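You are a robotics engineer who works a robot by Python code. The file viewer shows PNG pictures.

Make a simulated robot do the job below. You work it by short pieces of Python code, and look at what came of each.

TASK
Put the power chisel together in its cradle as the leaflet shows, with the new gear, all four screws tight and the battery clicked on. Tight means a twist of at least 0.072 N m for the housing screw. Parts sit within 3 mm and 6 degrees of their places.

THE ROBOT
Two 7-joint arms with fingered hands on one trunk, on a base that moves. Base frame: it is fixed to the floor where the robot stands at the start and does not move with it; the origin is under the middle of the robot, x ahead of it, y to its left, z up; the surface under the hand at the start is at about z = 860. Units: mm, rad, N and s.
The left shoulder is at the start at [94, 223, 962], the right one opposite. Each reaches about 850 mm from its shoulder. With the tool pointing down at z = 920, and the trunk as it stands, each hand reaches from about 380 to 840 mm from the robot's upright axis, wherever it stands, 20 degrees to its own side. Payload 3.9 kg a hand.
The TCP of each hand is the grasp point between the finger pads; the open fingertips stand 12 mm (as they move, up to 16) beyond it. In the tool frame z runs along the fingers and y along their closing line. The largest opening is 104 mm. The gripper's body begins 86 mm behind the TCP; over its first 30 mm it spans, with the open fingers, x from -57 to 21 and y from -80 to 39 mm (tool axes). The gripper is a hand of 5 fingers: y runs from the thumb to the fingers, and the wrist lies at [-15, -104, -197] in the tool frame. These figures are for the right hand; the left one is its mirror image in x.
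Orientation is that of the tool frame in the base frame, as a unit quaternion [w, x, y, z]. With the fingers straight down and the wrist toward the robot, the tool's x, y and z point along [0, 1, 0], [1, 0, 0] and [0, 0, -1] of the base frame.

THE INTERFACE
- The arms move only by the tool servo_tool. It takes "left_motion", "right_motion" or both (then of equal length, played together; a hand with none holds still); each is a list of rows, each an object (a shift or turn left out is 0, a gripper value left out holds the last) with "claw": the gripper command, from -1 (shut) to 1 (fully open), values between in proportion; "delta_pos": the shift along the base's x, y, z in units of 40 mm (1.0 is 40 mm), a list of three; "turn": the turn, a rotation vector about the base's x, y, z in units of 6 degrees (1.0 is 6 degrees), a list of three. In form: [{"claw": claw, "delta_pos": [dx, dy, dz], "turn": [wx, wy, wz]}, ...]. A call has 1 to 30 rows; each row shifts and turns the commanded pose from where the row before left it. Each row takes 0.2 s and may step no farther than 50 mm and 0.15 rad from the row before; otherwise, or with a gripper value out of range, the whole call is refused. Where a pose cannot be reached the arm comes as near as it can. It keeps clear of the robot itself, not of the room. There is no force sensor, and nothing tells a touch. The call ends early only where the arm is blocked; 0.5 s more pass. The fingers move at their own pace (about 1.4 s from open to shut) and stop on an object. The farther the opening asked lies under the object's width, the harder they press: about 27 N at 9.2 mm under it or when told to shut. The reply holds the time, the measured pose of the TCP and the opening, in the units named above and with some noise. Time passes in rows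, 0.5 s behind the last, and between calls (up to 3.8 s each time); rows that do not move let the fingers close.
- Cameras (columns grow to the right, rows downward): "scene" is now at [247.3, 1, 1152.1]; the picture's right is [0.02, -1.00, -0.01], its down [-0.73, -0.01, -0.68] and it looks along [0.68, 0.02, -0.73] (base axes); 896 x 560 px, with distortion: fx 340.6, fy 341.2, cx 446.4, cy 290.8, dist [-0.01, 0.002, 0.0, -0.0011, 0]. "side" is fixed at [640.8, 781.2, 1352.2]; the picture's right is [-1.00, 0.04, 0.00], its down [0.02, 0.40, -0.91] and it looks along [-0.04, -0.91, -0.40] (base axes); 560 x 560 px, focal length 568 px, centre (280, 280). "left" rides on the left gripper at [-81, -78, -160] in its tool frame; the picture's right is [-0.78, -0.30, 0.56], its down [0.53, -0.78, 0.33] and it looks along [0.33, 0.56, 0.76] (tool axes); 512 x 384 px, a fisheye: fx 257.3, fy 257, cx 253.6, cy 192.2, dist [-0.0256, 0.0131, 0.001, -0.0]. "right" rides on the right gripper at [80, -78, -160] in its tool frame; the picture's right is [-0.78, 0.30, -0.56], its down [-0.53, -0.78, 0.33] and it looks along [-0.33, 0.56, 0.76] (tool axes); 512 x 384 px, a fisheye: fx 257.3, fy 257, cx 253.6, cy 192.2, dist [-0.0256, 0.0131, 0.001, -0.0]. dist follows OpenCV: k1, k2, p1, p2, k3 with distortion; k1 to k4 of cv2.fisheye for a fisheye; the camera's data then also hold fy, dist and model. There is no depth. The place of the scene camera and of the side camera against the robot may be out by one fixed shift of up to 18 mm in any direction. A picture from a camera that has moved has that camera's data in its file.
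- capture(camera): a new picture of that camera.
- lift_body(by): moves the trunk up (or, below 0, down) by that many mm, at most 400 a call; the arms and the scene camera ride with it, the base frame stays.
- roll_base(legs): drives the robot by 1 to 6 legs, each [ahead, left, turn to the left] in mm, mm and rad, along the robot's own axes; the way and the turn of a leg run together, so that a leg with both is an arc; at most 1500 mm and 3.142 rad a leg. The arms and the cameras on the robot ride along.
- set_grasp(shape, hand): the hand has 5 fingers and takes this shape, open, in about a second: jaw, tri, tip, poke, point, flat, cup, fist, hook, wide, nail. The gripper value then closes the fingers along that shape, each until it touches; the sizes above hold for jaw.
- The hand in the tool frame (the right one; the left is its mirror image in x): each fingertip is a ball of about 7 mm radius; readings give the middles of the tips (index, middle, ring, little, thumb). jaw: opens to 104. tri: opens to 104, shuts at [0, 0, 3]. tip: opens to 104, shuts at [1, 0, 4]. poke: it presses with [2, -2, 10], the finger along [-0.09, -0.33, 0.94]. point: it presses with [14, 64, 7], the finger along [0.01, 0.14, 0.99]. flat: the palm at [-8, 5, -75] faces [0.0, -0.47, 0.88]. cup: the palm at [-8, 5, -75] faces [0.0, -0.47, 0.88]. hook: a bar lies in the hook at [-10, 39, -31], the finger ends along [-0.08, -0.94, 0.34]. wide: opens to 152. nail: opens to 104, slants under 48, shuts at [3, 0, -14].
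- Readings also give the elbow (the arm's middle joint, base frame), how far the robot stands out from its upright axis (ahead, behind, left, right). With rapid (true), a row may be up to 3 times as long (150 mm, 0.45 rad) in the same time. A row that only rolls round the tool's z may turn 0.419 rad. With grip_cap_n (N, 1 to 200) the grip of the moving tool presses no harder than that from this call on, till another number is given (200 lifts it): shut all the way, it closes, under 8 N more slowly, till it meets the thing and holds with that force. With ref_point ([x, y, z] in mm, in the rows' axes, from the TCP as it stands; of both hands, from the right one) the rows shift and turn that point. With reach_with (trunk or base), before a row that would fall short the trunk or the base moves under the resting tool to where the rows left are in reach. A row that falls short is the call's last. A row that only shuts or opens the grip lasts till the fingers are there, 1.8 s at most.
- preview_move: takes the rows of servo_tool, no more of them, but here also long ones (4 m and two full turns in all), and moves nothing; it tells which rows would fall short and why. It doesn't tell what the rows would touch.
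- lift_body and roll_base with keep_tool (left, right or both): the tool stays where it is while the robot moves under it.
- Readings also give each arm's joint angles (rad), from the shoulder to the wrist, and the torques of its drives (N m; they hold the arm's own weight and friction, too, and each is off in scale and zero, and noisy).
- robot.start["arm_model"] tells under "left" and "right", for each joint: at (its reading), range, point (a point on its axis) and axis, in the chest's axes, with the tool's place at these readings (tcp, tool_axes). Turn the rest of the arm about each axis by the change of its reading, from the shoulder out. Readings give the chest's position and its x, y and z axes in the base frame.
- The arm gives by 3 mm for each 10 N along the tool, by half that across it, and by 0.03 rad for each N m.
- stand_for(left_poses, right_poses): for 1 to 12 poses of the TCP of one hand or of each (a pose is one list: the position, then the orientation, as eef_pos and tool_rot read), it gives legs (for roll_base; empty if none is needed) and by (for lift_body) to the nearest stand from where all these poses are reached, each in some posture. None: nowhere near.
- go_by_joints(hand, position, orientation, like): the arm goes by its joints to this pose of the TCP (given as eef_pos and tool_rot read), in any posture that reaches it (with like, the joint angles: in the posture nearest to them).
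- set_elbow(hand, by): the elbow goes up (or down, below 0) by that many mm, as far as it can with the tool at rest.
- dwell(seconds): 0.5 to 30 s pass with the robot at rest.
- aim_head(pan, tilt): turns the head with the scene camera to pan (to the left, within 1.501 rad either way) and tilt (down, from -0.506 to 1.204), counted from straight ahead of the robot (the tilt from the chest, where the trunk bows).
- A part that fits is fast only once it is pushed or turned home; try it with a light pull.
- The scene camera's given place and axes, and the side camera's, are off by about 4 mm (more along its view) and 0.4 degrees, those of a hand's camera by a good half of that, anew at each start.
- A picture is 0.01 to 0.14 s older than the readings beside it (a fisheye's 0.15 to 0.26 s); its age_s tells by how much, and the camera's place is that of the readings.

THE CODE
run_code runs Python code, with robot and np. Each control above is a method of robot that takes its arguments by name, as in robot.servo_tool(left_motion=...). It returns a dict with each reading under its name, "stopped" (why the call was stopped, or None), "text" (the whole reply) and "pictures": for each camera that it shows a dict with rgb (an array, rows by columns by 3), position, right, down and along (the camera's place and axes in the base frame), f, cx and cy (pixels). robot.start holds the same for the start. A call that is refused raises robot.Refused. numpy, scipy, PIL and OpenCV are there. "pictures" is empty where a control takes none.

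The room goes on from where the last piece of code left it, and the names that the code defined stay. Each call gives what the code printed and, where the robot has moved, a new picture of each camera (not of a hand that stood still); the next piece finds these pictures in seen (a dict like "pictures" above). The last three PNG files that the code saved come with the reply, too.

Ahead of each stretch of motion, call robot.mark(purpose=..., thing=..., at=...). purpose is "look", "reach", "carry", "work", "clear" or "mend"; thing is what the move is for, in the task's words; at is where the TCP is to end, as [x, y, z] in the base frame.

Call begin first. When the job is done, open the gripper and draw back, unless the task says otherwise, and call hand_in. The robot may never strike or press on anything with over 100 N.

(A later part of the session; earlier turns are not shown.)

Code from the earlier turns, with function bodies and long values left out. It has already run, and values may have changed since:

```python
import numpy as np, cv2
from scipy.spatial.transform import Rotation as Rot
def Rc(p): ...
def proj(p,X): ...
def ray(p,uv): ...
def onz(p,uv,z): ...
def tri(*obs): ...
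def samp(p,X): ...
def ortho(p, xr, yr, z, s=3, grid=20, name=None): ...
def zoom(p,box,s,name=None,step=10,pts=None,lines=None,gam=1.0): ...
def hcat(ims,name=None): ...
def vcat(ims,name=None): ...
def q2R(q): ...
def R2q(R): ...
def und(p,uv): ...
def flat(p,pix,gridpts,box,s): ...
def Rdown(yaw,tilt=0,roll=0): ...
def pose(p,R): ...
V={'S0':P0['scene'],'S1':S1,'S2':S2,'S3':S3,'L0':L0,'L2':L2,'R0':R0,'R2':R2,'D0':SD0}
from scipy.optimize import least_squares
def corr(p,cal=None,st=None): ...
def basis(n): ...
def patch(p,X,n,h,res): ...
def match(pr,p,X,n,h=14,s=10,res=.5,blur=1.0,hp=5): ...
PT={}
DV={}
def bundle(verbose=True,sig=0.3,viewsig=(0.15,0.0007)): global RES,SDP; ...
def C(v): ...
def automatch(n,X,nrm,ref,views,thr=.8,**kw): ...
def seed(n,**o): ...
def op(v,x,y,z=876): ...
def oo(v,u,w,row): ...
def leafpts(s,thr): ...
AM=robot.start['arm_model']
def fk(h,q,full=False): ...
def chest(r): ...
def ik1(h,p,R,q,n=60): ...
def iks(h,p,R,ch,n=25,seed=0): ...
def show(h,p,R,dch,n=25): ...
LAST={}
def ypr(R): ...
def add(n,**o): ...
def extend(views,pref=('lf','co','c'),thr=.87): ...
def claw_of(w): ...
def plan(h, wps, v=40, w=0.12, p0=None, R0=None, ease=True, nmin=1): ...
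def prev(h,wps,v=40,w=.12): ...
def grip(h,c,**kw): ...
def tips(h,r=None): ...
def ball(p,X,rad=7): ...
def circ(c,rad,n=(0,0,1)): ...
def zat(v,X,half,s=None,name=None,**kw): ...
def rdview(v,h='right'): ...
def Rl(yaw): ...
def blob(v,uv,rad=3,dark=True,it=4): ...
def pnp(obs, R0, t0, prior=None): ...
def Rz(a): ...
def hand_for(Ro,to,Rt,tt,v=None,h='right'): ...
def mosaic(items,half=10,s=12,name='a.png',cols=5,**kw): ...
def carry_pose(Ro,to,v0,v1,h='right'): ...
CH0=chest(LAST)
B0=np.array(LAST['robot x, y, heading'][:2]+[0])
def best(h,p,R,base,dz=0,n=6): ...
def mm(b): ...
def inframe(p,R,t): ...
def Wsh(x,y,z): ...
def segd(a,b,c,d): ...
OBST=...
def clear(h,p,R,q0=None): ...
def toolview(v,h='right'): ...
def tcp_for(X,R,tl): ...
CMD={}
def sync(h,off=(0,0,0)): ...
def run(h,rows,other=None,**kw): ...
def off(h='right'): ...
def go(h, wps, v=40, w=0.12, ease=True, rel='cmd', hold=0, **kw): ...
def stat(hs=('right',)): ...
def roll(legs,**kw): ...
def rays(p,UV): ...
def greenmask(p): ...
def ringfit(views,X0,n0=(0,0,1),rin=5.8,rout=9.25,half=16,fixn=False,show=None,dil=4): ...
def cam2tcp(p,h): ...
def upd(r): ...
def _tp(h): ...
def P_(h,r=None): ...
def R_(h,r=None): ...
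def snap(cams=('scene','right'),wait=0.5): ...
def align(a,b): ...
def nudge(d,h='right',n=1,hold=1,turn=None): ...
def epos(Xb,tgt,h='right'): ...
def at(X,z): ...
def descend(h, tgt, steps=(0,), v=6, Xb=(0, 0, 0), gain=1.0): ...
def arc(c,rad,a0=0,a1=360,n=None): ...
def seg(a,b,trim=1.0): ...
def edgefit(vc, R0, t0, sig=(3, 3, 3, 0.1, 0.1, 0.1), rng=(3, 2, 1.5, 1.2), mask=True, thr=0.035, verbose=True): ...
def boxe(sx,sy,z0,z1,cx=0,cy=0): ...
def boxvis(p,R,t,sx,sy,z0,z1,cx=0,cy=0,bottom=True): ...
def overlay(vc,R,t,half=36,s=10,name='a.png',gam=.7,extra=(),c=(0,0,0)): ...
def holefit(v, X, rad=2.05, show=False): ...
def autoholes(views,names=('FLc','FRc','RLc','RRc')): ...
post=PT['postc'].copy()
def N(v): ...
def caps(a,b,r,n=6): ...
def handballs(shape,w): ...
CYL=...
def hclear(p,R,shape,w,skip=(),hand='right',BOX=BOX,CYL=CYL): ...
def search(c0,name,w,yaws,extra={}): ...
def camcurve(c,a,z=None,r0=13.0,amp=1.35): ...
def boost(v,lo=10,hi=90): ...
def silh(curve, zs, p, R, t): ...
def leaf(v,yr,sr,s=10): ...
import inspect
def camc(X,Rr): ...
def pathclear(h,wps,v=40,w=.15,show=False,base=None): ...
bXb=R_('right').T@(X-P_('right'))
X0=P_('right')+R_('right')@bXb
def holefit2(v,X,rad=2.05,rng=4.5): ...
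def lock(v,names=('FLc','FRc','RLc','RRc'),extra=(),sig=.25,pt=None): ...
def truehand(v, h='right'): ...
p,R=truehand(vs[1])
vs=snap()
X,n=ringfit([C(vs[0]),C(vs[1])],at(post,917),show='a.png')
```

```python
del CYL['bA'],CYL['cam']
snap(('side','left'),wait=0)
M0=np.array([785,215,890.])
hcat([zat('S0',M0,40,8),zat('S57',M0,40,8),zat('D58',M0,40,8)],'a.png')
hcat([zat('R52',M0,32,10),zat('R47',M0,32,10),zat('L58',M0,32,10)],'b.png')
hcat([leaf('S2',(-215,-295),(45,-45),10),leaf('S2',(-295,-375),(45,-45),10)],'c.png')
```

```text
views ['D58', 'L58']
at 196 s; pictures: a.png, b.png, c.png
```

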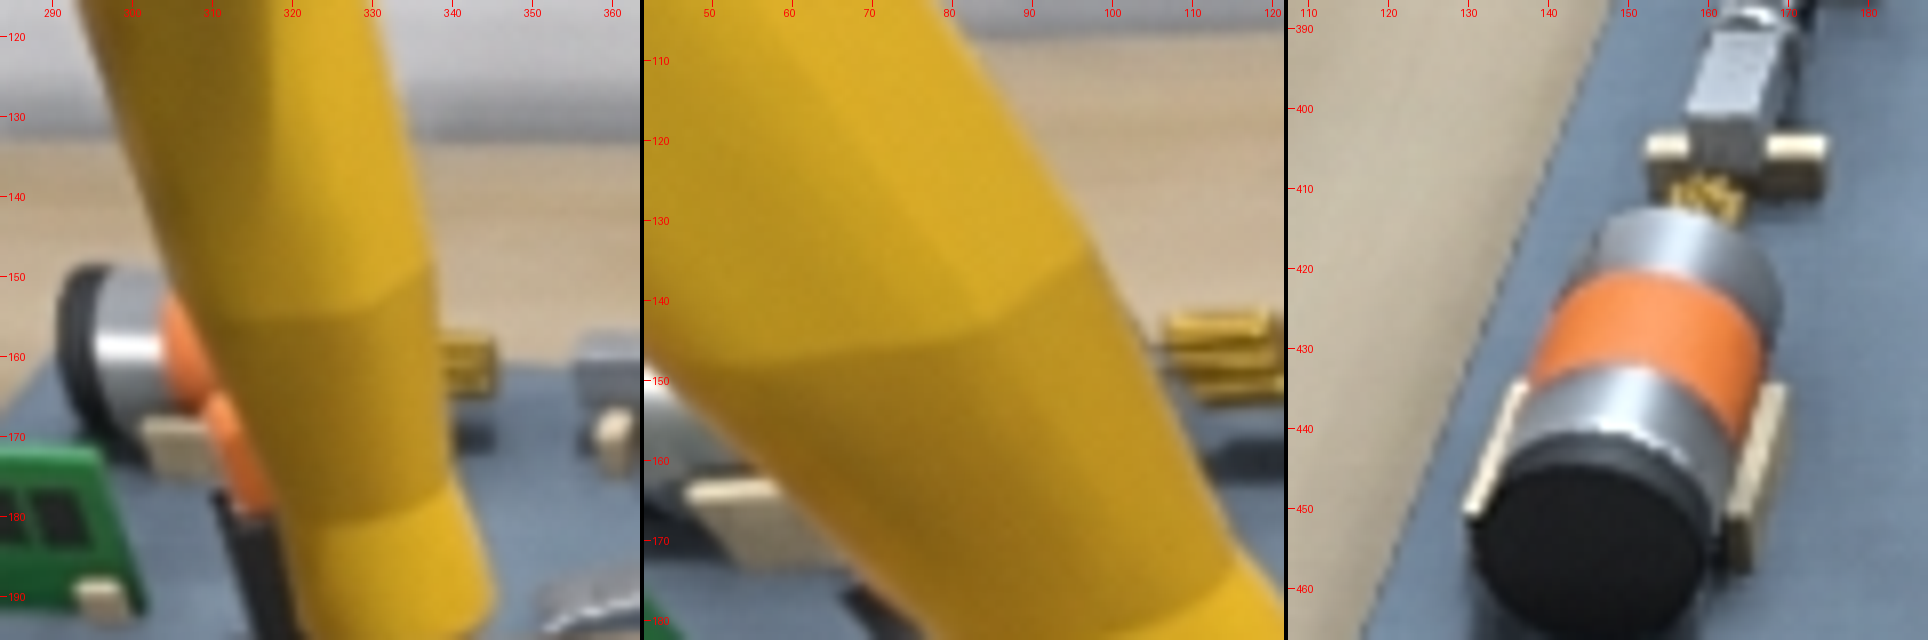

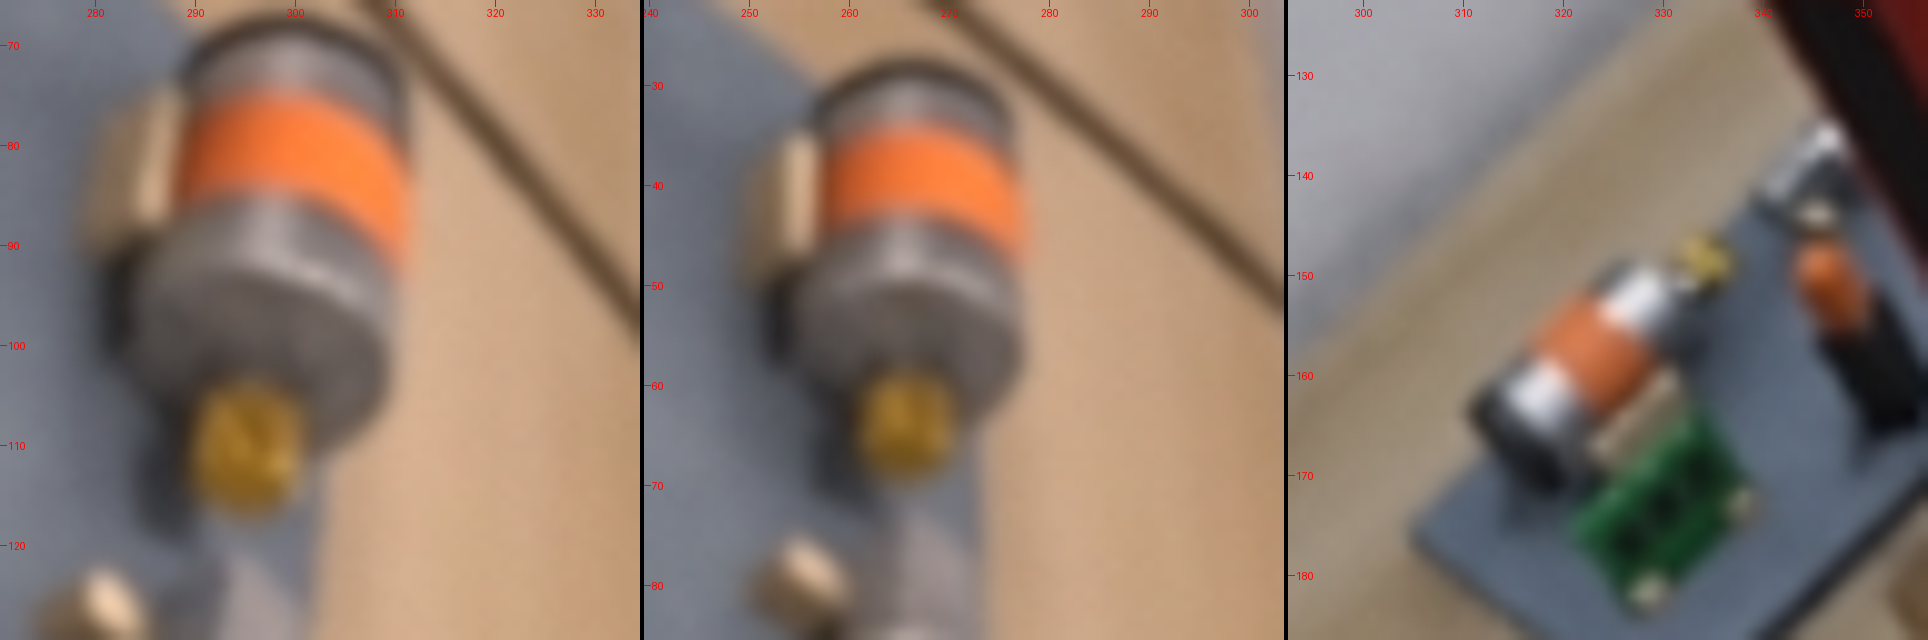

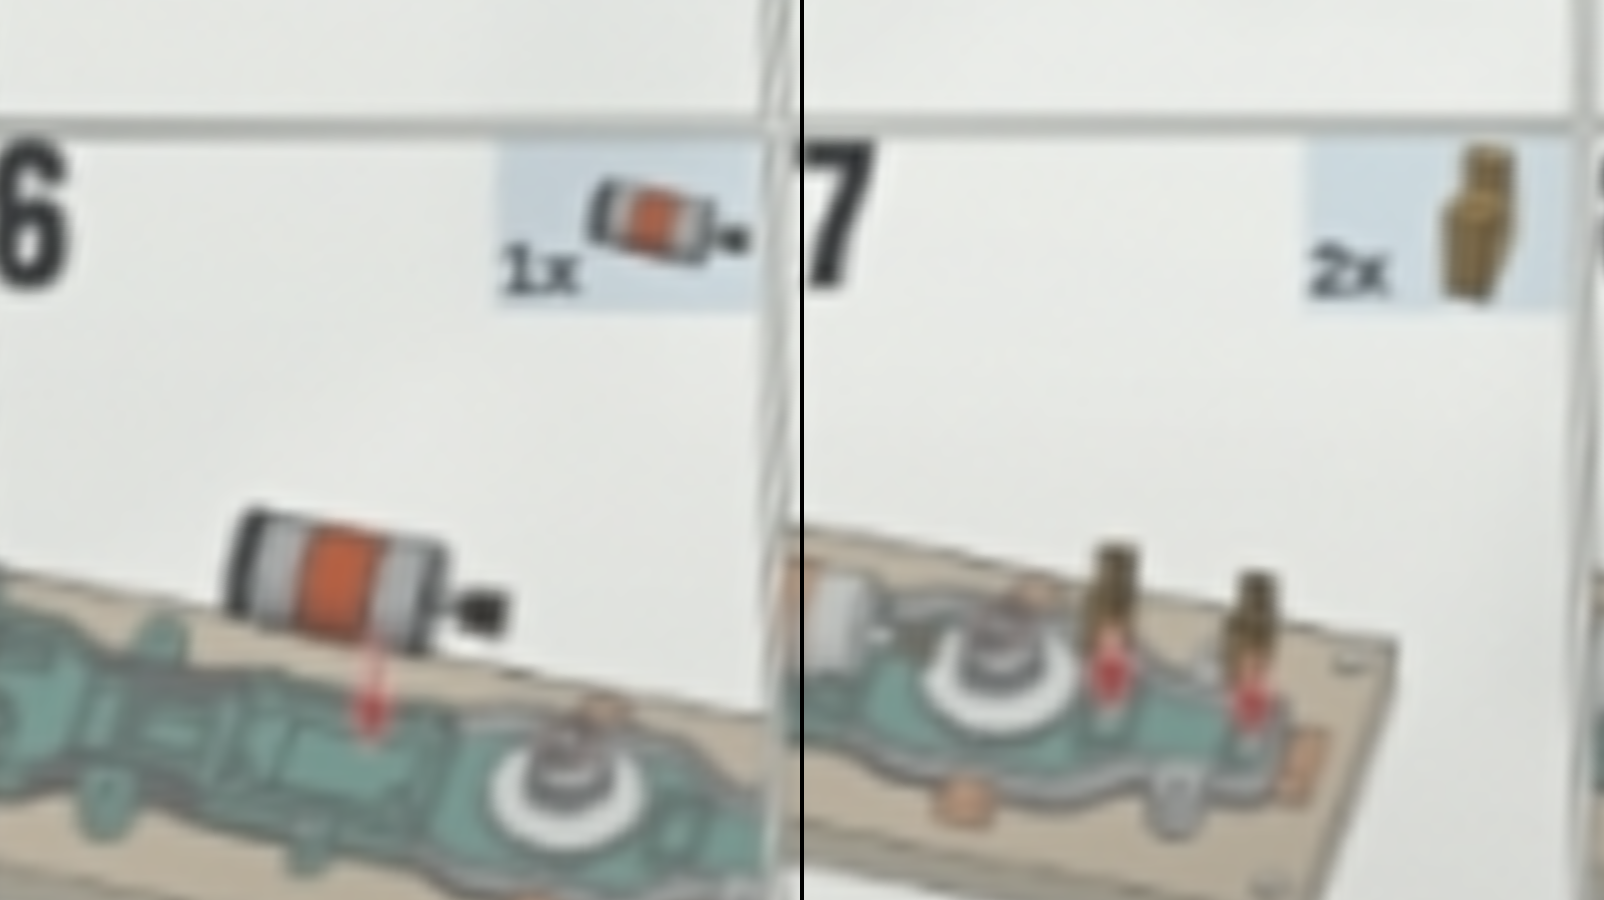

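```python
print(tri(('R52',(295.5,112)),('R47',(266,65.5)),('S57',(121.5,147.5)),('S0',(345.5,161))))
print('rear',onz(C('D58'),(145.5,455.5),887))
def motor(c,R,r=17,L=(-29,24,29),pin=(-35,-49,6),band=(-11.5,9.5)):
    c=np.array(c,float); a=R[:,1]
    return [circ(c+a*s,r,a) for s in (L[0],L[1],band[0],band[1])]+[circ(c+a*L[2],r-1,a),circ(c+a*pin[0],pin[2],a),circ(c+a*pin[1],pin[2],a)]
Mc=np.array([790,222,887.]); MR=Rz(-2.3)
def showm(Mc,MR,**k):
    l=motor(Mc,MR,**k)
    hcat([zat('S0',Mc,40,8,lines=l),zat('S57',Mc+[0,-10,0],55,5.8,lines=l),zat('D58',Mc,40,8,lines=l)],'a.png')
    hcat([zat('R52',Mc,32,10,lines=l),zat('R47',Mc,32,10,lines=l),zat('L58',Mc,32,10,lines=l)],'b.png')
showm(Mc,MR)
```

```text
Traceback (most recent call last):
  File "code115", line 1, in <module>
    print(tri(('R52',(295.5,112)),('R47',(266,65.5)),('S57',(121.5,147.5)),('S0',(345.5,161))))
          ~~~^^^^^^^^^^^^^^^^^^^^^^^^^^^^^^^^^^^^^^^^^^^^^^^^^^^^^^^^^^^^^^^^^^^^^^^^^^^^^^^^^
TypeError: string indices must be integers, not 'str'
at 196 s; pictures: none, as the robot has not moved
```

```python
def T3(**k): return tri(*[(C(v),uv) for v,uv in k.items()])
print(T3(R52=(295.5,112),R47=(266,65.5),S57=(121.5,147.5),S0=(345.5,161)))
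print('rear',onz(C('D58'),(145.5,455.5),887))
def motor(c,R,r=17,L=(-29,24,29),pin=(-35,-49,6),band=(-11.5,9.5)):
    c=np.array(c,float); a=R[:,1]
    return [circ(c+a*s,r,a) for s in (L[0],L[1],band[0],band[1])]+[circ(c+a*L[2],r-1,a),circ(c+a*pin[0],pin[2],a),circ(c+a*pin[1],pin[2],a)]
Mc=np.array([790,222,887.]); MR=Rz(-2.3)
def showm(Mc,MR,**k):
    l=motor(Mc,MR,**k)
    hcat([zat('S0',Mc,40,8,lines=l),zat('S57',Mc+[0,-10,0],55,5.8,lines=l),zat('D58',Mc,40,8,lines=l)],'a.png')
    hcat([zat('R52',Mc,32,10,lines=l),zat('R47',Mc,32,10,lines=l),zat('L58',Mc,32,10,lines=l)],'b.png')
showm(Mc,MR)
```

```text
(array([770.6, 177.3, 889.8]), [[-0.9, -0.6], [0.2, 0.7], [-0.0, -0.7], [-0.4, -0.2]])
rear [779.84 262.26 887.  ]
at 196 s; pictures: a.png, b.png
```

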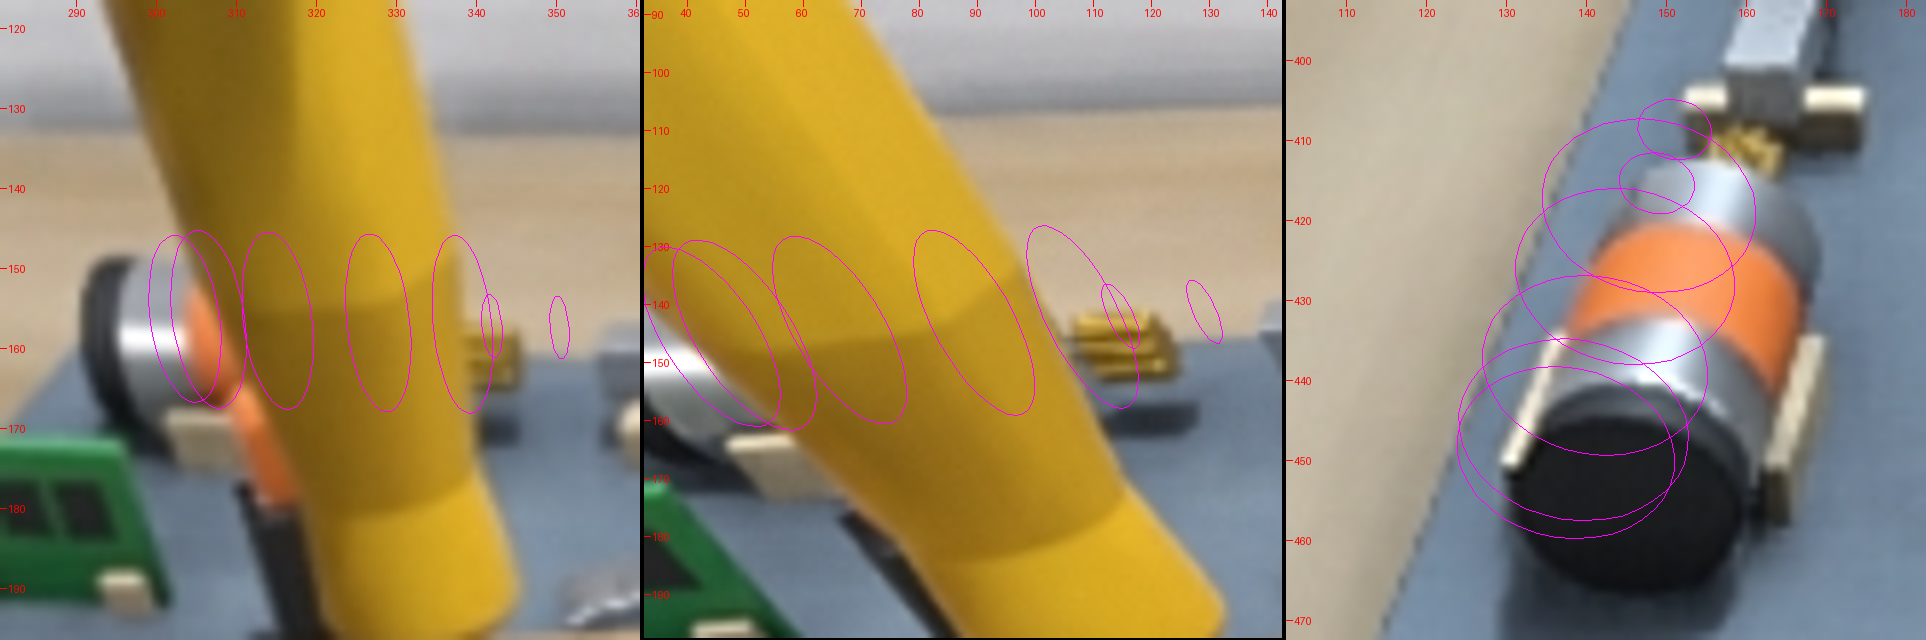

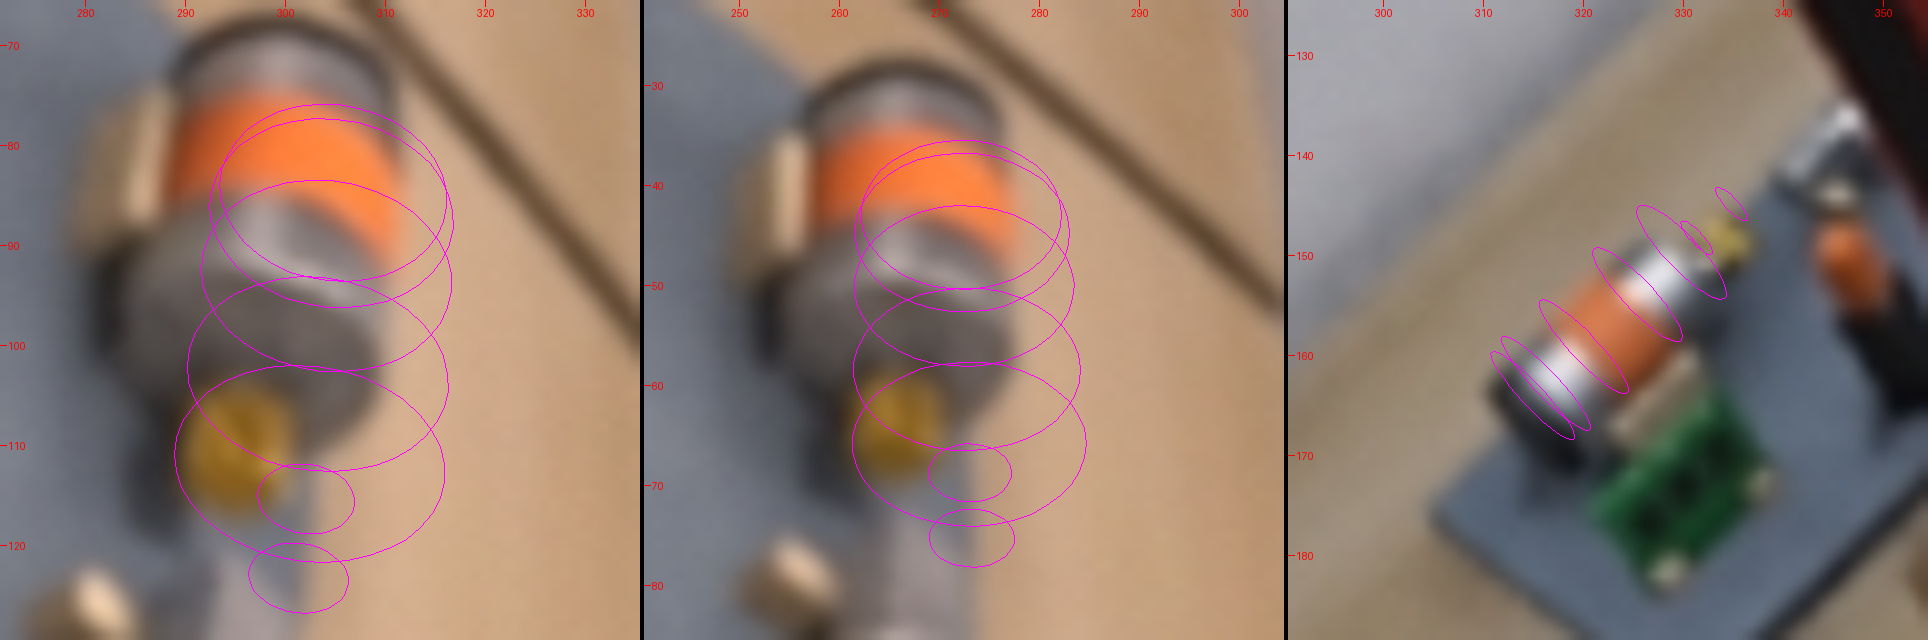

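```python
Mc=np.array([775.5,231,888.]); MR=Rz(-4); showm(Mc,MR,r=17.3,L=(-29,24,29),pin=(-39,-53,6.5),band=(-13.5,9.5))
```

```text
at 196 s; pictures: a.png, b.png
```

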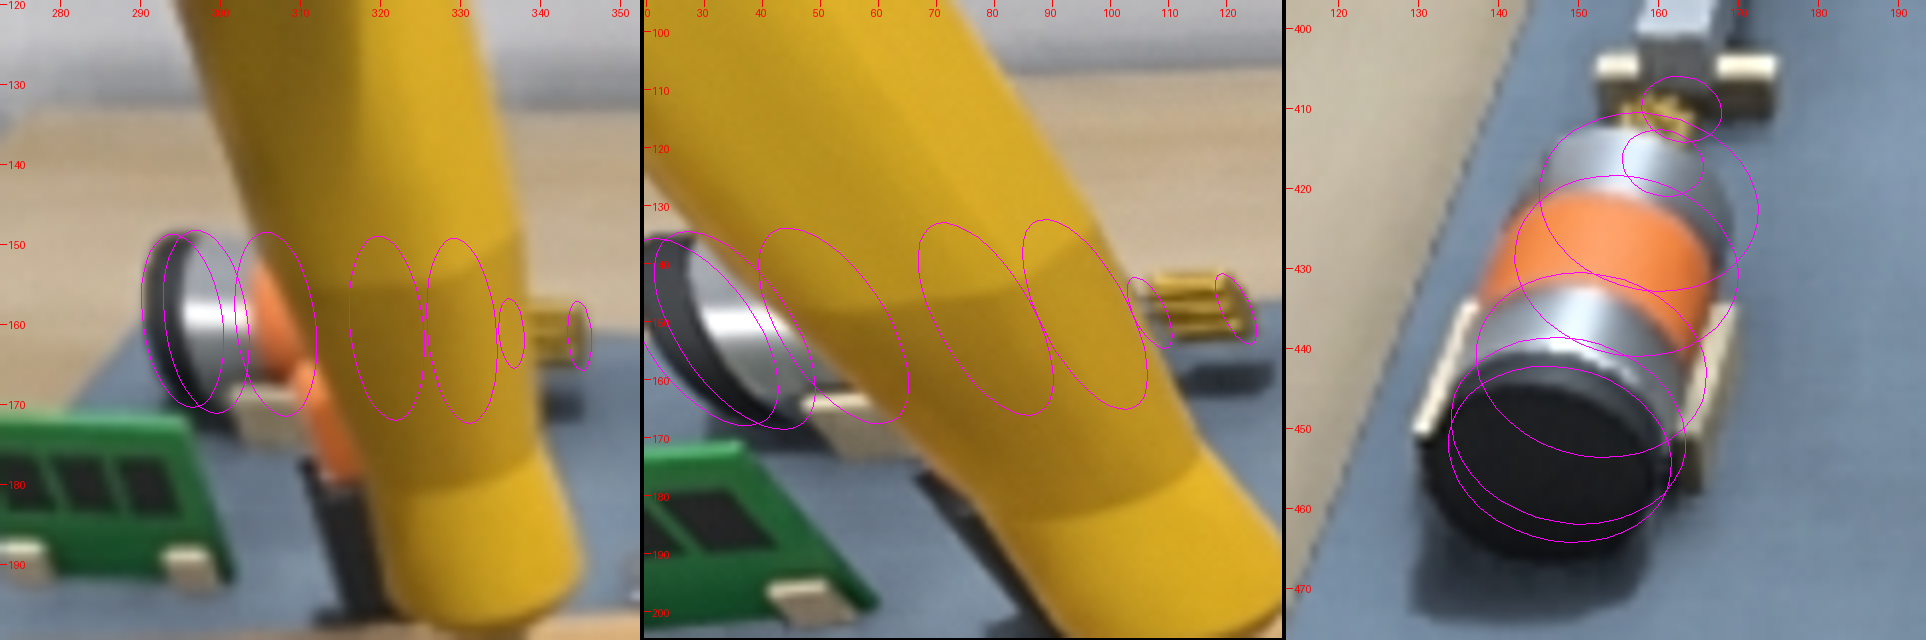

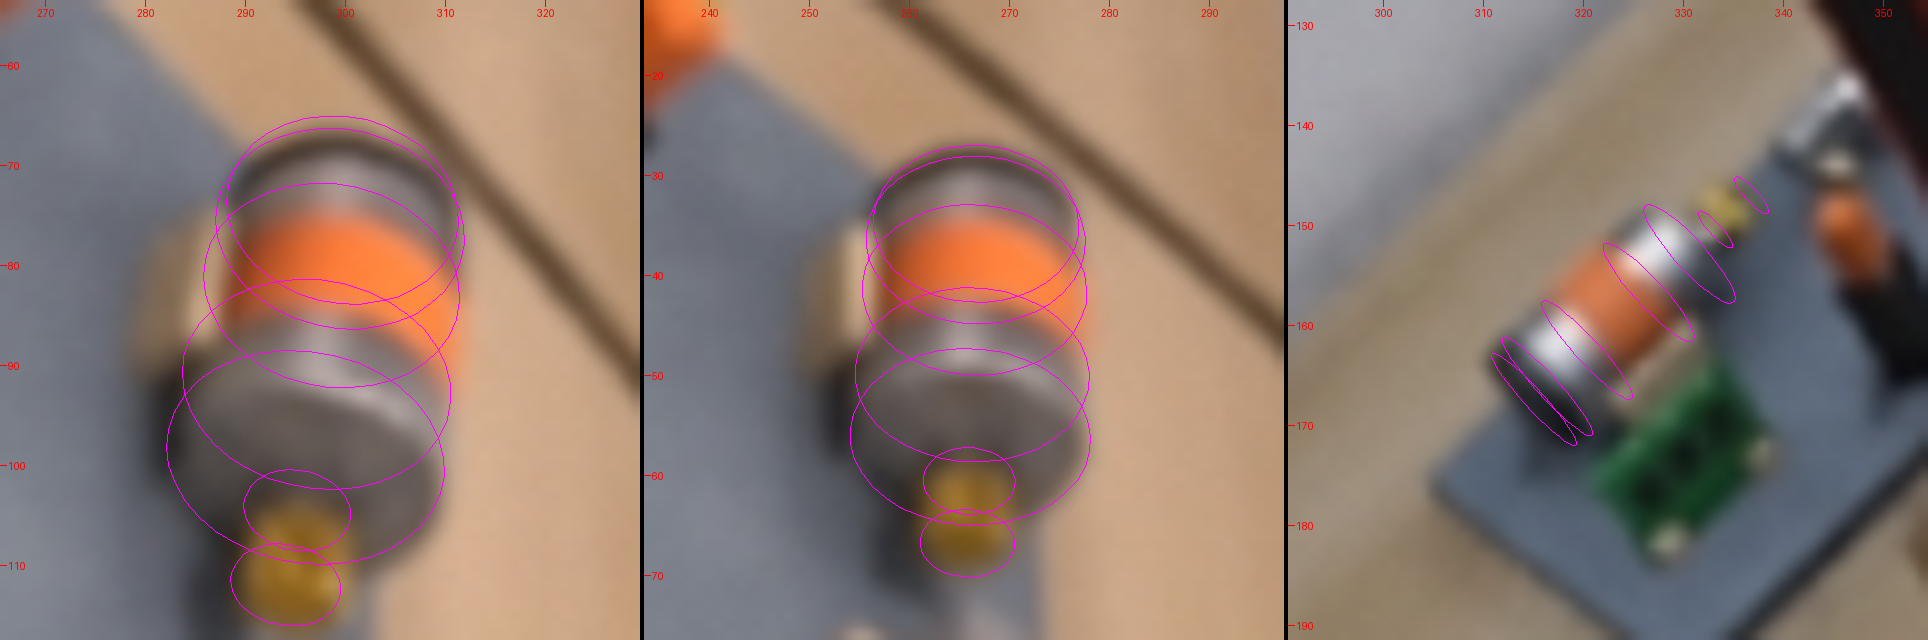

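```python
print([k for k in LAST if 'base' in k or 'chest' in k], B0)
def basep(): 
    return np.array(LAST[[k for k in LAST if k.startswith('base')][0]],float)
print(basep())
def sim(h,wps,base=None,dz=0,q=None,p=None,R=None,v=40,w=.15,tag='',quiet=False):
    c,Rc_=chest(LAST); d=np.zeros(3)
    if base is not None: d[:2]=np.array(base[:2])-basep()[:2]
    d[2]=dz; c=c+d
    if q is None: q=np.array(LAST[h+'_joint angles'])
    if p is None: f=fk(h,q); p=Rc_@f[0]+c; R=Rc_@f[1]
    rows=plan(h,wps,v,w,p0=p,R0=R,ease=False); worst={}; lo,hi=np.array(AM[h]['range']).T; mm=(9,0); em=0; s=1 if h=='right' else -1
    for i,r in enumerate(rows):
        p=p+np.array(r['delta_pos'])*40; R=Rot.from_rotvec(np.array(r['turn'])*np.radians(6)).as_matrix()@R
        q,e=ik1(h,Rc_.T@(p-c),Rc_.T@R,q); em=max(em,e); m=np.minimum(q-lo,hi-q)
        if m.min()<mm[0]: mm=(round(float(m.min()),2),int(m.argmin())+1,i)
        pts=fk(h,q,True)[2]@Rc_.T+c; T=lambda v:p+R@(np.array(v)*[s,1,1])
        parts={'fore':(pts[3],pts[5],48),'upper':(pts[1],pts[3],55),'palm':(pts[5],T([-15,-20,-95]),45),'little':(T([-46,-30,-110]),T([-46,18,-62]),13),'index':(T([8,25,-70]),T([3,32,-35]),11),'cam':(T([60,-85,-175]),T([80,-78,-160]),24),'tips':(T([0,-40,0]),T([0,40,0]),10)}
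        for on,(a,b,ro) in OBST.items():
            for k,vv in parts.items():
                dd=segd(vv[0],vv[1],np.array(a,float),np.array(b,float))-vv[2]-ro
                if dd<60 and (on not in worst or dd<worst[on][0]): worst[on]=(round(dd),k,i)
    if not quiet: print(tag,'rows',len(rows),'ikerr %.3f'%em,'margin',mm,worst,'q',q,'elbow',pts[3].round())
    return q
Mc=np.array([777,230,887.])
for base in ((66,150),(66,100),(45,49)):
  for yaw,tilt,roll in ((-4,0,0),(-4,0,15),(-4,8,10),(176,0,0),(176,10,0)):
    R=Rdown(yaw,tilt,roll)
    q=sim('right',[((560,-80,1000),Rdown(50 if yaw<90 else 90)),((740,120,990),R),(Mc+[0,0,50],R),(Mc+[0,0,4],R)],base,tag=str((base,yaw,tilt,roll)))
```

```text
['chest position', 'chest axes'] [  66.4 -245.9    0. ]
Traceback (most recent call last):
  File "code118", line 4, in <module>
    print(basep())
          ~~~~~^^
  File "code118", line 3, in basep
    return np.array(LAST[[k for k in LAST if k.startswith('base')][0]],float)
                         ~~~~~~~~~~~~~~~~~~~~~~~~~~~~~~~~~~~~~~~~~^^^
IndexError: list index out of range
at 196 s; pictures: none, as the robot has not moved
```

```python
print(LAST['text']); print(list(LAST.keys())); print(CH0)
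```

```text
time: 196.1
left_eef_pos: [381.1, 433.4, 1139.3]
left_tool_rot: [0.178, 0.802, 0.556, 0.126]
left_opening: 103.7
left_shape: jaw
left_fingertips: [[-5.4, 57.5, 2.8], [11.2, 58.9, 3.7], [27.6, 59.7, -0.2], [43.1, 56.5, -18.9], [0.2, -58.9, 1.5]]
left_joint angles: [2.616, 1.518, -0.942, 1.885, 1.948, -1.742, 0.267]
left_joint torques: [3.15, -9.78, 2.07, -2.61, -0.26, 0.95, -0.1]
left_elbow: [161.6, 597.9, 987.9]
right_eef_pos: [408.8, -319.2, 948.1]
right_tool_rot: [0.124, 0.217, 0.968, -0.022]
right_opening: 33.8
right_shape: nail
right_fingertips: [[2.2, 23.4, -13.7], [-8.3, -3.8, -47.9], [-25.2, -6.7, -54.5], [-36.3, -7.5, -62.2], [2.3, -25.1, -15.2]]
right_joint angles: [2.384, 1.696, -1.323, 2.101, 2.133, -1.56, -0.627]
right_joint torques: [4.48, -4.26, 4.61, -0.86, 0.31, 0.95, 0.0]
right_elbow: [120.3, -501.6, 950.8]
trunk travel left (down, up): [-99.0, 293.0]
robot x, y, heading: [44.9, 48.9, -0.006]
stands out: [411.0, 448.0, 612.0, 614.0]
chest position: [105.2, 47.8, 967.5]
chest axes: [[0.9529, -0.0026, -0.3034], [0.0028, 1.0, 0.0], [0.3034, -0.0008, 0.9529]]
head pan, tilt: [-0.421, 0.6]
['stopped', 'text', 'time', 'left_eef_pos', 'left_tool_rot', 'left_opening', 'left_shape', 'left_fingertips', 'left_joint angles', 'left_joint torques', 'left_elbow', 'right_eef_pos', 'right_tool_rot', 'right_opening', 'right_shape', 'right_fingertips', 'right_joint angles', 'right_joint torques', 'right_elbow', 'trunk travel left (down, up)', 'robot x, y, heading', 'stands out', 'chest position', 'chest axes', 'head pan, tilt', 'pictures']
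(array([ 120.8, -244. ,  975. ]), array([[ 0.96, -0.01,  0.29],
       [ 0.01,  1.  ,  0.  ],
       [-0.29, -0.  ,  0.96]]))
at 196 s; pictures: none, as the robot has not moved
```

```python
def basep(): return np.array(LAST['robot x, y, heading'],float)
def sim(h,wps,base=None,dz=0,q=None,p=None,R=None,v=40,w=.15,tag='',quiet=False):
    c,Rc_=chest(LAST); d=np.zeros(3)
    if base is not None: d[:2]=np.array(base[:2])-basep()[:2]
    d[2]=dz; c=c+d
    if q is None: q=np.array(LAST[h+'_joint angles'])
    if p is None: f=fk(h,q); p=Rc_@f[0]+c; R=Rc_@f[1]
    rows=plan(h,wps,v,w,p0=p,R0=R,ease=False); worst={}; lo,hi=np.array(AM[h]['range']).T; mm=(9,0); em=0; s=1 if h=='right' else -1
    for i,r in enumerate(rows):
        p=p+np.array(r['delta_pos'])*40; R=Rot.from_rotvec(np.array(r['turn'])*np.radians(6)).as_matrix()@R
        q,e=ik1(h,Rc_.T@(p-c),Rc_.T@R,q); em=max(em,e); m=np.minimum(q-lo,hi-q)
        if m.min()<mm[0]: mm=(round(float(m.min()),2),int(m.argmin())+1,i)
        pts=fk(h,q,True)[2]@Rc_.T+c; T=lambda v:p+R@(np.array(v)*[s,1,1])
        parts={'fore':(pts[3],pts[5],48),'upper':(pts[1],pts[3],55),'palm':(pts[5],T([-15,-20,-95]),45),'little':(T([-46,-30,-110]),T([-46,18,-62]),13),'index':(T([8,25,-70]),T([3,32,-35]),11),'cam':(T([60,-85,-175]),T([80,-78,-160]),24),'tips':(T([0,-40,0]),T([0,40,0]),10)}
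        for on,(a,b,ro) in OBST.items():
            for k,vv in parts.items():
                dd=segd(vv[0],vv[1],np.array(a,float),np.array(b,float))-vv[2]-ro
                if dd<60 and (on not in worst or dd<worst[on][0]): worst[on]=(round(dd),k,i)
    if not quiet: print(tag,'rows',len(rows),'ikerr %.3f'%em,'margin',mm,worst,'q',q,'elbow',pts[3].round())
    return q
Mc=np.array([777,230,887.])
for base in ((66,150),(66,100),(45,49)):
  for yaw,tilt,roll in ((-4,0,0),(-4,0,15),(-4,8,10),(176,0,0),(176,-10,0)):
    R=Rdown(yaw,tilt,roll)
    q=sim('right',[((560,-80,1000),Rdown(50 if yaw<90 else 90)),((740,120,990),R),(Mc+[0,0,50],R),(Mc+[0,0,4],R)],base,tag=str((base,yaw,tilt,roll)))
for base in ((66,150),(66,50),(45,49),(45,-50)):
  for yaw,tilt,roll in ((-4,0,0),(-4,0,15),(-4,0,-15)):
    R=Rdown(yaw,tilt,roll)
    q=sim('left',[((650,350,1100),R),(Mc+[0,0,100],R),(Mc+[0,0,4],R)],base,tag='L'+str((base,yaw,tilt,roll)))
```

```text
((66, 150), -4, 0, 0) rows 17 ikerr 0.000 margin (0.18, 2, 15) {'ydrv': (-10, 'fore', 16), 'rdrv': (24, 'fore', 15)} q [ 2.2  -0.18 -1.75  0.72  1.42 -1.29  1.  ] elbow [ 465.    3. 1054.]
((66, 150), -4, 0, 15) rows 17 ikerr 0.000 margin (0.4, 2, 15) {'ydrv': (26, 'fore', 16)} q [ 2.19  0.02 -1.72  0.97  1.44 -1.1   1.2 ] elbow [ 475.  -60. 1053.]
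((66, 150), -4, 8, 10) rows 17 ikerr 0.000 margin (0.21, 2, 15) {'ydrv': (16, 'fore', 15), 'rdrv': (54, 'fore', 15)} q [ 2.17 -0.13 -1.7   0.64  1.61 -1.25  0.92] elbow [ 470.  -11. 1049.]
((66, 150), 176, 0, 0) rows 20 ikerr 0.539 margin (0.0, 6, 9) {'ydrv': (-6, 'fore', 18), 'rdrv': (45, 'fore', 18)} q [ 2.3  -0.18 -2.22  0.6   2.86 -1.77 -2.38] elbow [ 458.   -0. 1077.]
((66, 150), 176, -10, 0) rows 20 ikerr 0.671 margin (0.0, 5, 9) {'leafL': (59, 'fore', 7), 'leafT': (59, 'fore', 7), 'ydrv': (0, 'fore', 19), 'rdrv': (55, 'fore', 19)} q [ 2.19 -0.32 -2.57  0.25  2.86 -2.01 -2.53] elbow [ 460.   38. 1034.]
((66, 100), -4, 0, 0) rows 17 ikerr 0.033 margin (0.0, 2, 15) {'ydrv': (-29, 'fore', 16), 'rdrv': (14, 'fore', 16)} q [ 2.13 -0.4  -1.57  0.38  1.26 -1.32  0.88] elbow [ 446.   23. 1030.]
((66, 100), -4, 0, 15) rows 17 ikerr 0.000 margin (0.21, 2, 15) {'ydrv': (23, 'fore', 16), 'rdrv': (59, 'fore', 16)} q [ 2.18 -0.15 -1.73  0.77  1.47 -1.11  1.16] elbow [ 469.  -55. 1048.]
((66, 100), -4, 8, 10) rows 17 ikerr 0.185 margin (0.0, 2, 16) {'ydrv': (-10, 'fore', 16), 'rdrv': (41, 'fore', 16)} q [ 2.14 -0.4  -1.62  0.22  1.56 -1.27  0.76] elbow [ 446.   22. 1031.]
((66, 100), 176, 0, 0) rows 21 ikerr 0.581 margin (0.0, 6, 10) {'ydrv': (31, 'fore', 18)} q [ 2.28 -0.2  -2.11  0.57  2.86 -1.76 -2.28] elbow [ 457.  -41. 1072.]
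((66, 100), 176, -10, 0) rows 21 ikerr 0.740 margin (0.0, 5, 10) {'leafL': (56, 'fore', 8), 'leafT': (56, 'fore', 8), 'ydrv': (25, 'fore', 19)} q [ 2.24 -0.18 -2.04  0.59  2.86 -1.77 -2.24] elbow [ 464.  -47. 1060.]
((45, 49), -4, 0, 0) rows 19 ikerr 0.167 margin (0.0, 2, 15) {'ydrv': (-14, 'fore', 18), 'rdrv': (27, 'fore', 18)} q [ 2.08 -0.4  -1.44  0.43  1.09 -1.28  0.95] elbow [ 428.  -29. 1018.]
((45, 49), -4, 0, 15) rows 19 ikerr 0.063 margin (0.0, 2, 16) {'ydrv': (1, 'fore', 18), 'rdrv': (46, 'fore', 18)} q [ 2.1  -0.4  -1.57  0.35  1.38 -1.11  0.97] elbow [ 427.  -29. 1021.]
((45, 49), -4, 8, 10) rows 19 ikerr 0.153 margin (0.0, 2, 15) {'ydrv': (6, 'fore', 18), 'rdrv': (53, 'fore', 18)} q [ 2.11 -0.4  -1.57  0.32  1.46 -1.2   0.88] elbow [ 426.  -28. 1025.]
((45, 49), 176, 0, 0) rows 22 ikerr 0.679 margin (0.0, 5, 11) {} q [ 2.29 -0.22 -2.14  0.6   2.86 -1.73 -2.27] elbow [ 435.  -88. 1073.]
((45, 49), 176, -10, 0) rows 22 ikerr 0.861 margin (0.0, 5, 11) {'leafL': (58, 'fore', 9), 'leafT': (58, 'fore', 9), 'ydrv': (52, 'fore', 20)} q [ 2.25 -0.2  -2.1   0.62  2.86 -1.73 -2.26] elbow [ 440.  -92. 1062.]
L((66, 150), -4, 0, 0) rows 16 ikerr 0.000 margin (0.27, 6, 7) {} q [ 2.09  0.35 -1.5   1.21  1.24 -1.33  0.82] elbow [ 470.  467. 1023.]
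L((66, 150), -4, 0, 15) rows 16 ikerr 0.000 margin (0.17, 6, 7) {'rdrv': (32, 'fore', 14)} q [ 2.12  0.23 -1.56  1.15  1.12 -1.46  0.76] elbow [ 477.  428. 1034.]
L((66, 150), -4, 0, -15) rows 16 ikerr 0.000 margin (0.3, 6, 0) {} q [ 2.04  0.47 -1.45  1.26  1.37 -1.17  0.85] elbow [ 460.  502. 1007.]
L((66, 50), -4, 0, 0) rows 15 ikerr 0.000 margin (0.26, 6, 6) {'rdrv': (51, 'fore', 13)} q [ 2.05  0.57 -1.44  1.29  1.26 -1.32  0.66] elbow [ 444.  433. 1009.]
L((66, 50), -4, 0, 15) rows 15 ikerr 0.000 margin (0.18, 6, 6) {'rdrv': (19, 'fore', 13)} q [ 2.08  0.48 -1.5   1.28  1.1  -1.45  0.64] elbow [ 456.  405. 1019.]
L((66, 50), -4, 0, -15) rows 15 ikerr 0.000 margin (0.3, 6, 0) {} q [ 2.01  0.66 -1.39  1.28  1.44 -1.17  0.66] elbow [431. 458. 995.]
L((45, 49), -4, 0, 0) rows 15 ikerr 0.000 margin (0.28, 6, 0) {'rdrv': (43, 'fore', 13)} q [ 2.05  0.52 -1.44  1.16  1.27 -1.29  0.6 ] elbow [ 432.  416. 1009.]
L((45, 49), -4, 0, 15) rows 15 ikerr 0.000 margin (0.22, 6, 6) {'rdrv': (10, 'fore', 13)} q [ 2.08  0.43 -1.5   1.16  1.1  -1.41  0.58] elbow [ 442.  389. 1019.]
L((45, 49), -4, 0, -15) rows 15 ikerr 0.000 margin (0.3, 6, 0) {} q [ 2.    0.6  -1.39  1.15  1.45 -1.17  0.59] elbow [420. 441. 995.]
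L((45, -50), -4, 0, 0) rows 15 ikerr 0.000 margin (0.28, 6, 5) {'rdrv': (16, 'fore', 12)} q [ 2.02  0.68 -1.38  1.13  1.31 -1.27  0.39] elbow [406. 363. 998.]
L((45, -50), -4, 0, 15) rows 15 ikerr 0.000 margin (0.24, 6, 5) {'rdrv': (-13, 'fore', 13)} q [ 2.05  0.62 -1.44  1.19  1.11 -1.36  0.41] elbow [ 416.  346. 1006.]
L((45, -50), -4, 0, -15) rows 15 ikerr 0.000 margin (0.29, 6, 0) {'rdrv': (45, 'fore', 12)} q [ 1.98  0.73 -1.33  1.06  1.53 -1.19  0.34] elbow [398. 376. 987.]
at 196 s; pictures: none, as the robot has not moved
```

```python
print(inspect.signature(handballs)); print([(b[0].round().tolist(),b[1]) for b in handballs('tri',34)])
for v in V:
    if V[v]['rd'].get('right_shape')=='tri' and v[0]=='R': print(v,V[v]['rd']['right_opening'],V[v]['rd']['right_fingertips'])
mp=Wsh(0,66,24)
for base in ((66,120),(66,150),(66,190)):
  for dz in (0,60):
    for roll in (8,14):
      R=Rdown(-4,0,roll); R2=Rdown(-1,0,roll)
      q=sim('right',[((560,-80,1000),Rdown(50)),((740,120,990),R),(Mc+[0,0,50],R),(Mc+[0,0,4],R)],base,dz,tag=str((base,dz,roll)))
      q=sim('right',[(Mc+[0,0,50],R),((740,100,980),R),((560,-80,980),R2),(mp+[0,0,50],R2),(mp,R2)],base,dz,q=q,tag='    place')
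```

```text
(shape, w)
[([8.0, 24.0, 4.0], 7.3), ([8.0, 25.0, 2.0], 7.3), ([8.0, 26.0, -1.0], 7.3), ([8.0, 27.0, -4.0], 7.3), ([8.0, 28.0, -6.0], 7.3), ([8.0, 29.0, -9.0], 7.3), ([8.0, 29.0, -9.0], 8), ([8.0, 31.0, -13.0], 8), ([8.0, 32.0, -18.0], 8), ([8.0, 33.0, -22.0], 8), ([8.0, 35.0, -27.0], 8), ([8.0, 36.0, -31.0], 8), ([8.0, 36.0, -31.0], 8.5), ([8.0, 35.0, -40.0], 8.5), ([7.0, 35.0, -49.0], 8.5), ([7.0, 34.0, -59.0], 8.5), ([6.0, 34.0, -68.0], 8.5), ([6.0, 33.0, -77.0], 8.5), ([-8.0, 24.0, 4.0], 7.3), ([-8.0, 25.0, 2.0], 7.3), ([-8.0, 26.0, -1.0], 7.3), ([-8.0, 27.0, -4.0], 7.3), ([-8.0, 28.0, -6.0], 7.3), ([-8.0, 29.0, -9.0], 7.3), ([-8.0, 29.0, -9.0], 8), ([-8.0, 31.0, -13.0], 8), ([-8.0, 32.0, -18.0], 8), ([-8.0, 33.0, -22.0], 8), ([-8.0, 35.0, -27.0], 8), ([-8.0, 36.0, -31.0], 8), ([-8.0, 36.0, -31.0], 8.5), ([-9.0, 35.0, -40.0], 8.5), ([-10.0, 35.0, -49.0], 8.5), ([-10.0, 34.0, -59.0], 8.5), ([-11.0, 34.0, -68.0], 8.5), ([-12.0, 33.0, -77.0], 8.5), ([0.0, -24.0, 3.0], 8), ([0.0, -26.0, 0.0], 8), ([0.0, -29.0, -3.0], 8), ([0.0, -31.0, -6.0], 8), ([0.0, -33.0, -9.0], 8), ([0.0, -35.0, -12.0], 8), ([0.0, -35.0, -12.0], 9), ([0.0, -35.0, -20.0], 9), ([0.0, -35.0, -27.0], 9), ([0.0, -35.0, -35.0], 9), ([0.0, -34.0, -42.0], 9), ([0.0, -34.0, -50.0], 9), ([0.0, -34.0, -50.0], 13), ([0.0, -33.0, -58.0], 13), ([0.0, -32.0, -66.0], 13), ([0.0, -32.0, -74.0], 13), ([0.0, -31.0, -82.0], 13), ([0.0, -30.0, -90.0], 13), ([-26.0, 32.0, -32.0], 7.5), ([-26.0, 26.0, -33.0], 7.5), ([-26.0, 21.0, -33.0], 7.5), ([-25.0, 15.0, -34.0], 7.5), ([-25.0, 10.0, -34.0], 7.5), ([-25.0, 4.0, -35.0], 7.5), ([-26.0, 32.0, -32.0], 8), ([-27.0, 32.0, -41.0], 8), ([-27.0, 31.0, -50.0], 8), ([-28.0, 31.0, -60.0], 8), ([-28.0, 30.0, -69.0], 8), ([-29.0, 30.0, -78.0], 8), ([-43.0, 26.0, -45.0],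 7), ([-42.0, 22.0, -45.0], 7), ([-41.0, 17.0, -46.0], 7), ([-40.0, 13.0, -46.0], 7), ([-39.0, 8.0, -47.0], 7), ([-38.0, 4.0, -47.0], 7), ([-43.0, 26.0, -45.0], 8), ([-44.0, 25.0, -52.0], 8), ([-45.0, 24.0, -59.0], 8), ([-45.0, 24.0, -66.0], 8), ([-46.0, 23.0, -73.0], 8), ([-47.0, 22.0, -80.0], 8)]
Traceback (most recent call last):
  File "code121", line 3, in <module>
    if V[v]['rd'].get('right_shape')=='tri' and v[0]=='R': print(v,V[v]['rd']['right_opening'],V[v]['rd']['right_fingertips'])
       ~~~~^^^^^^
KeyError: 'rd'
at 196 s; pictures: none, as the robot has not moved
```

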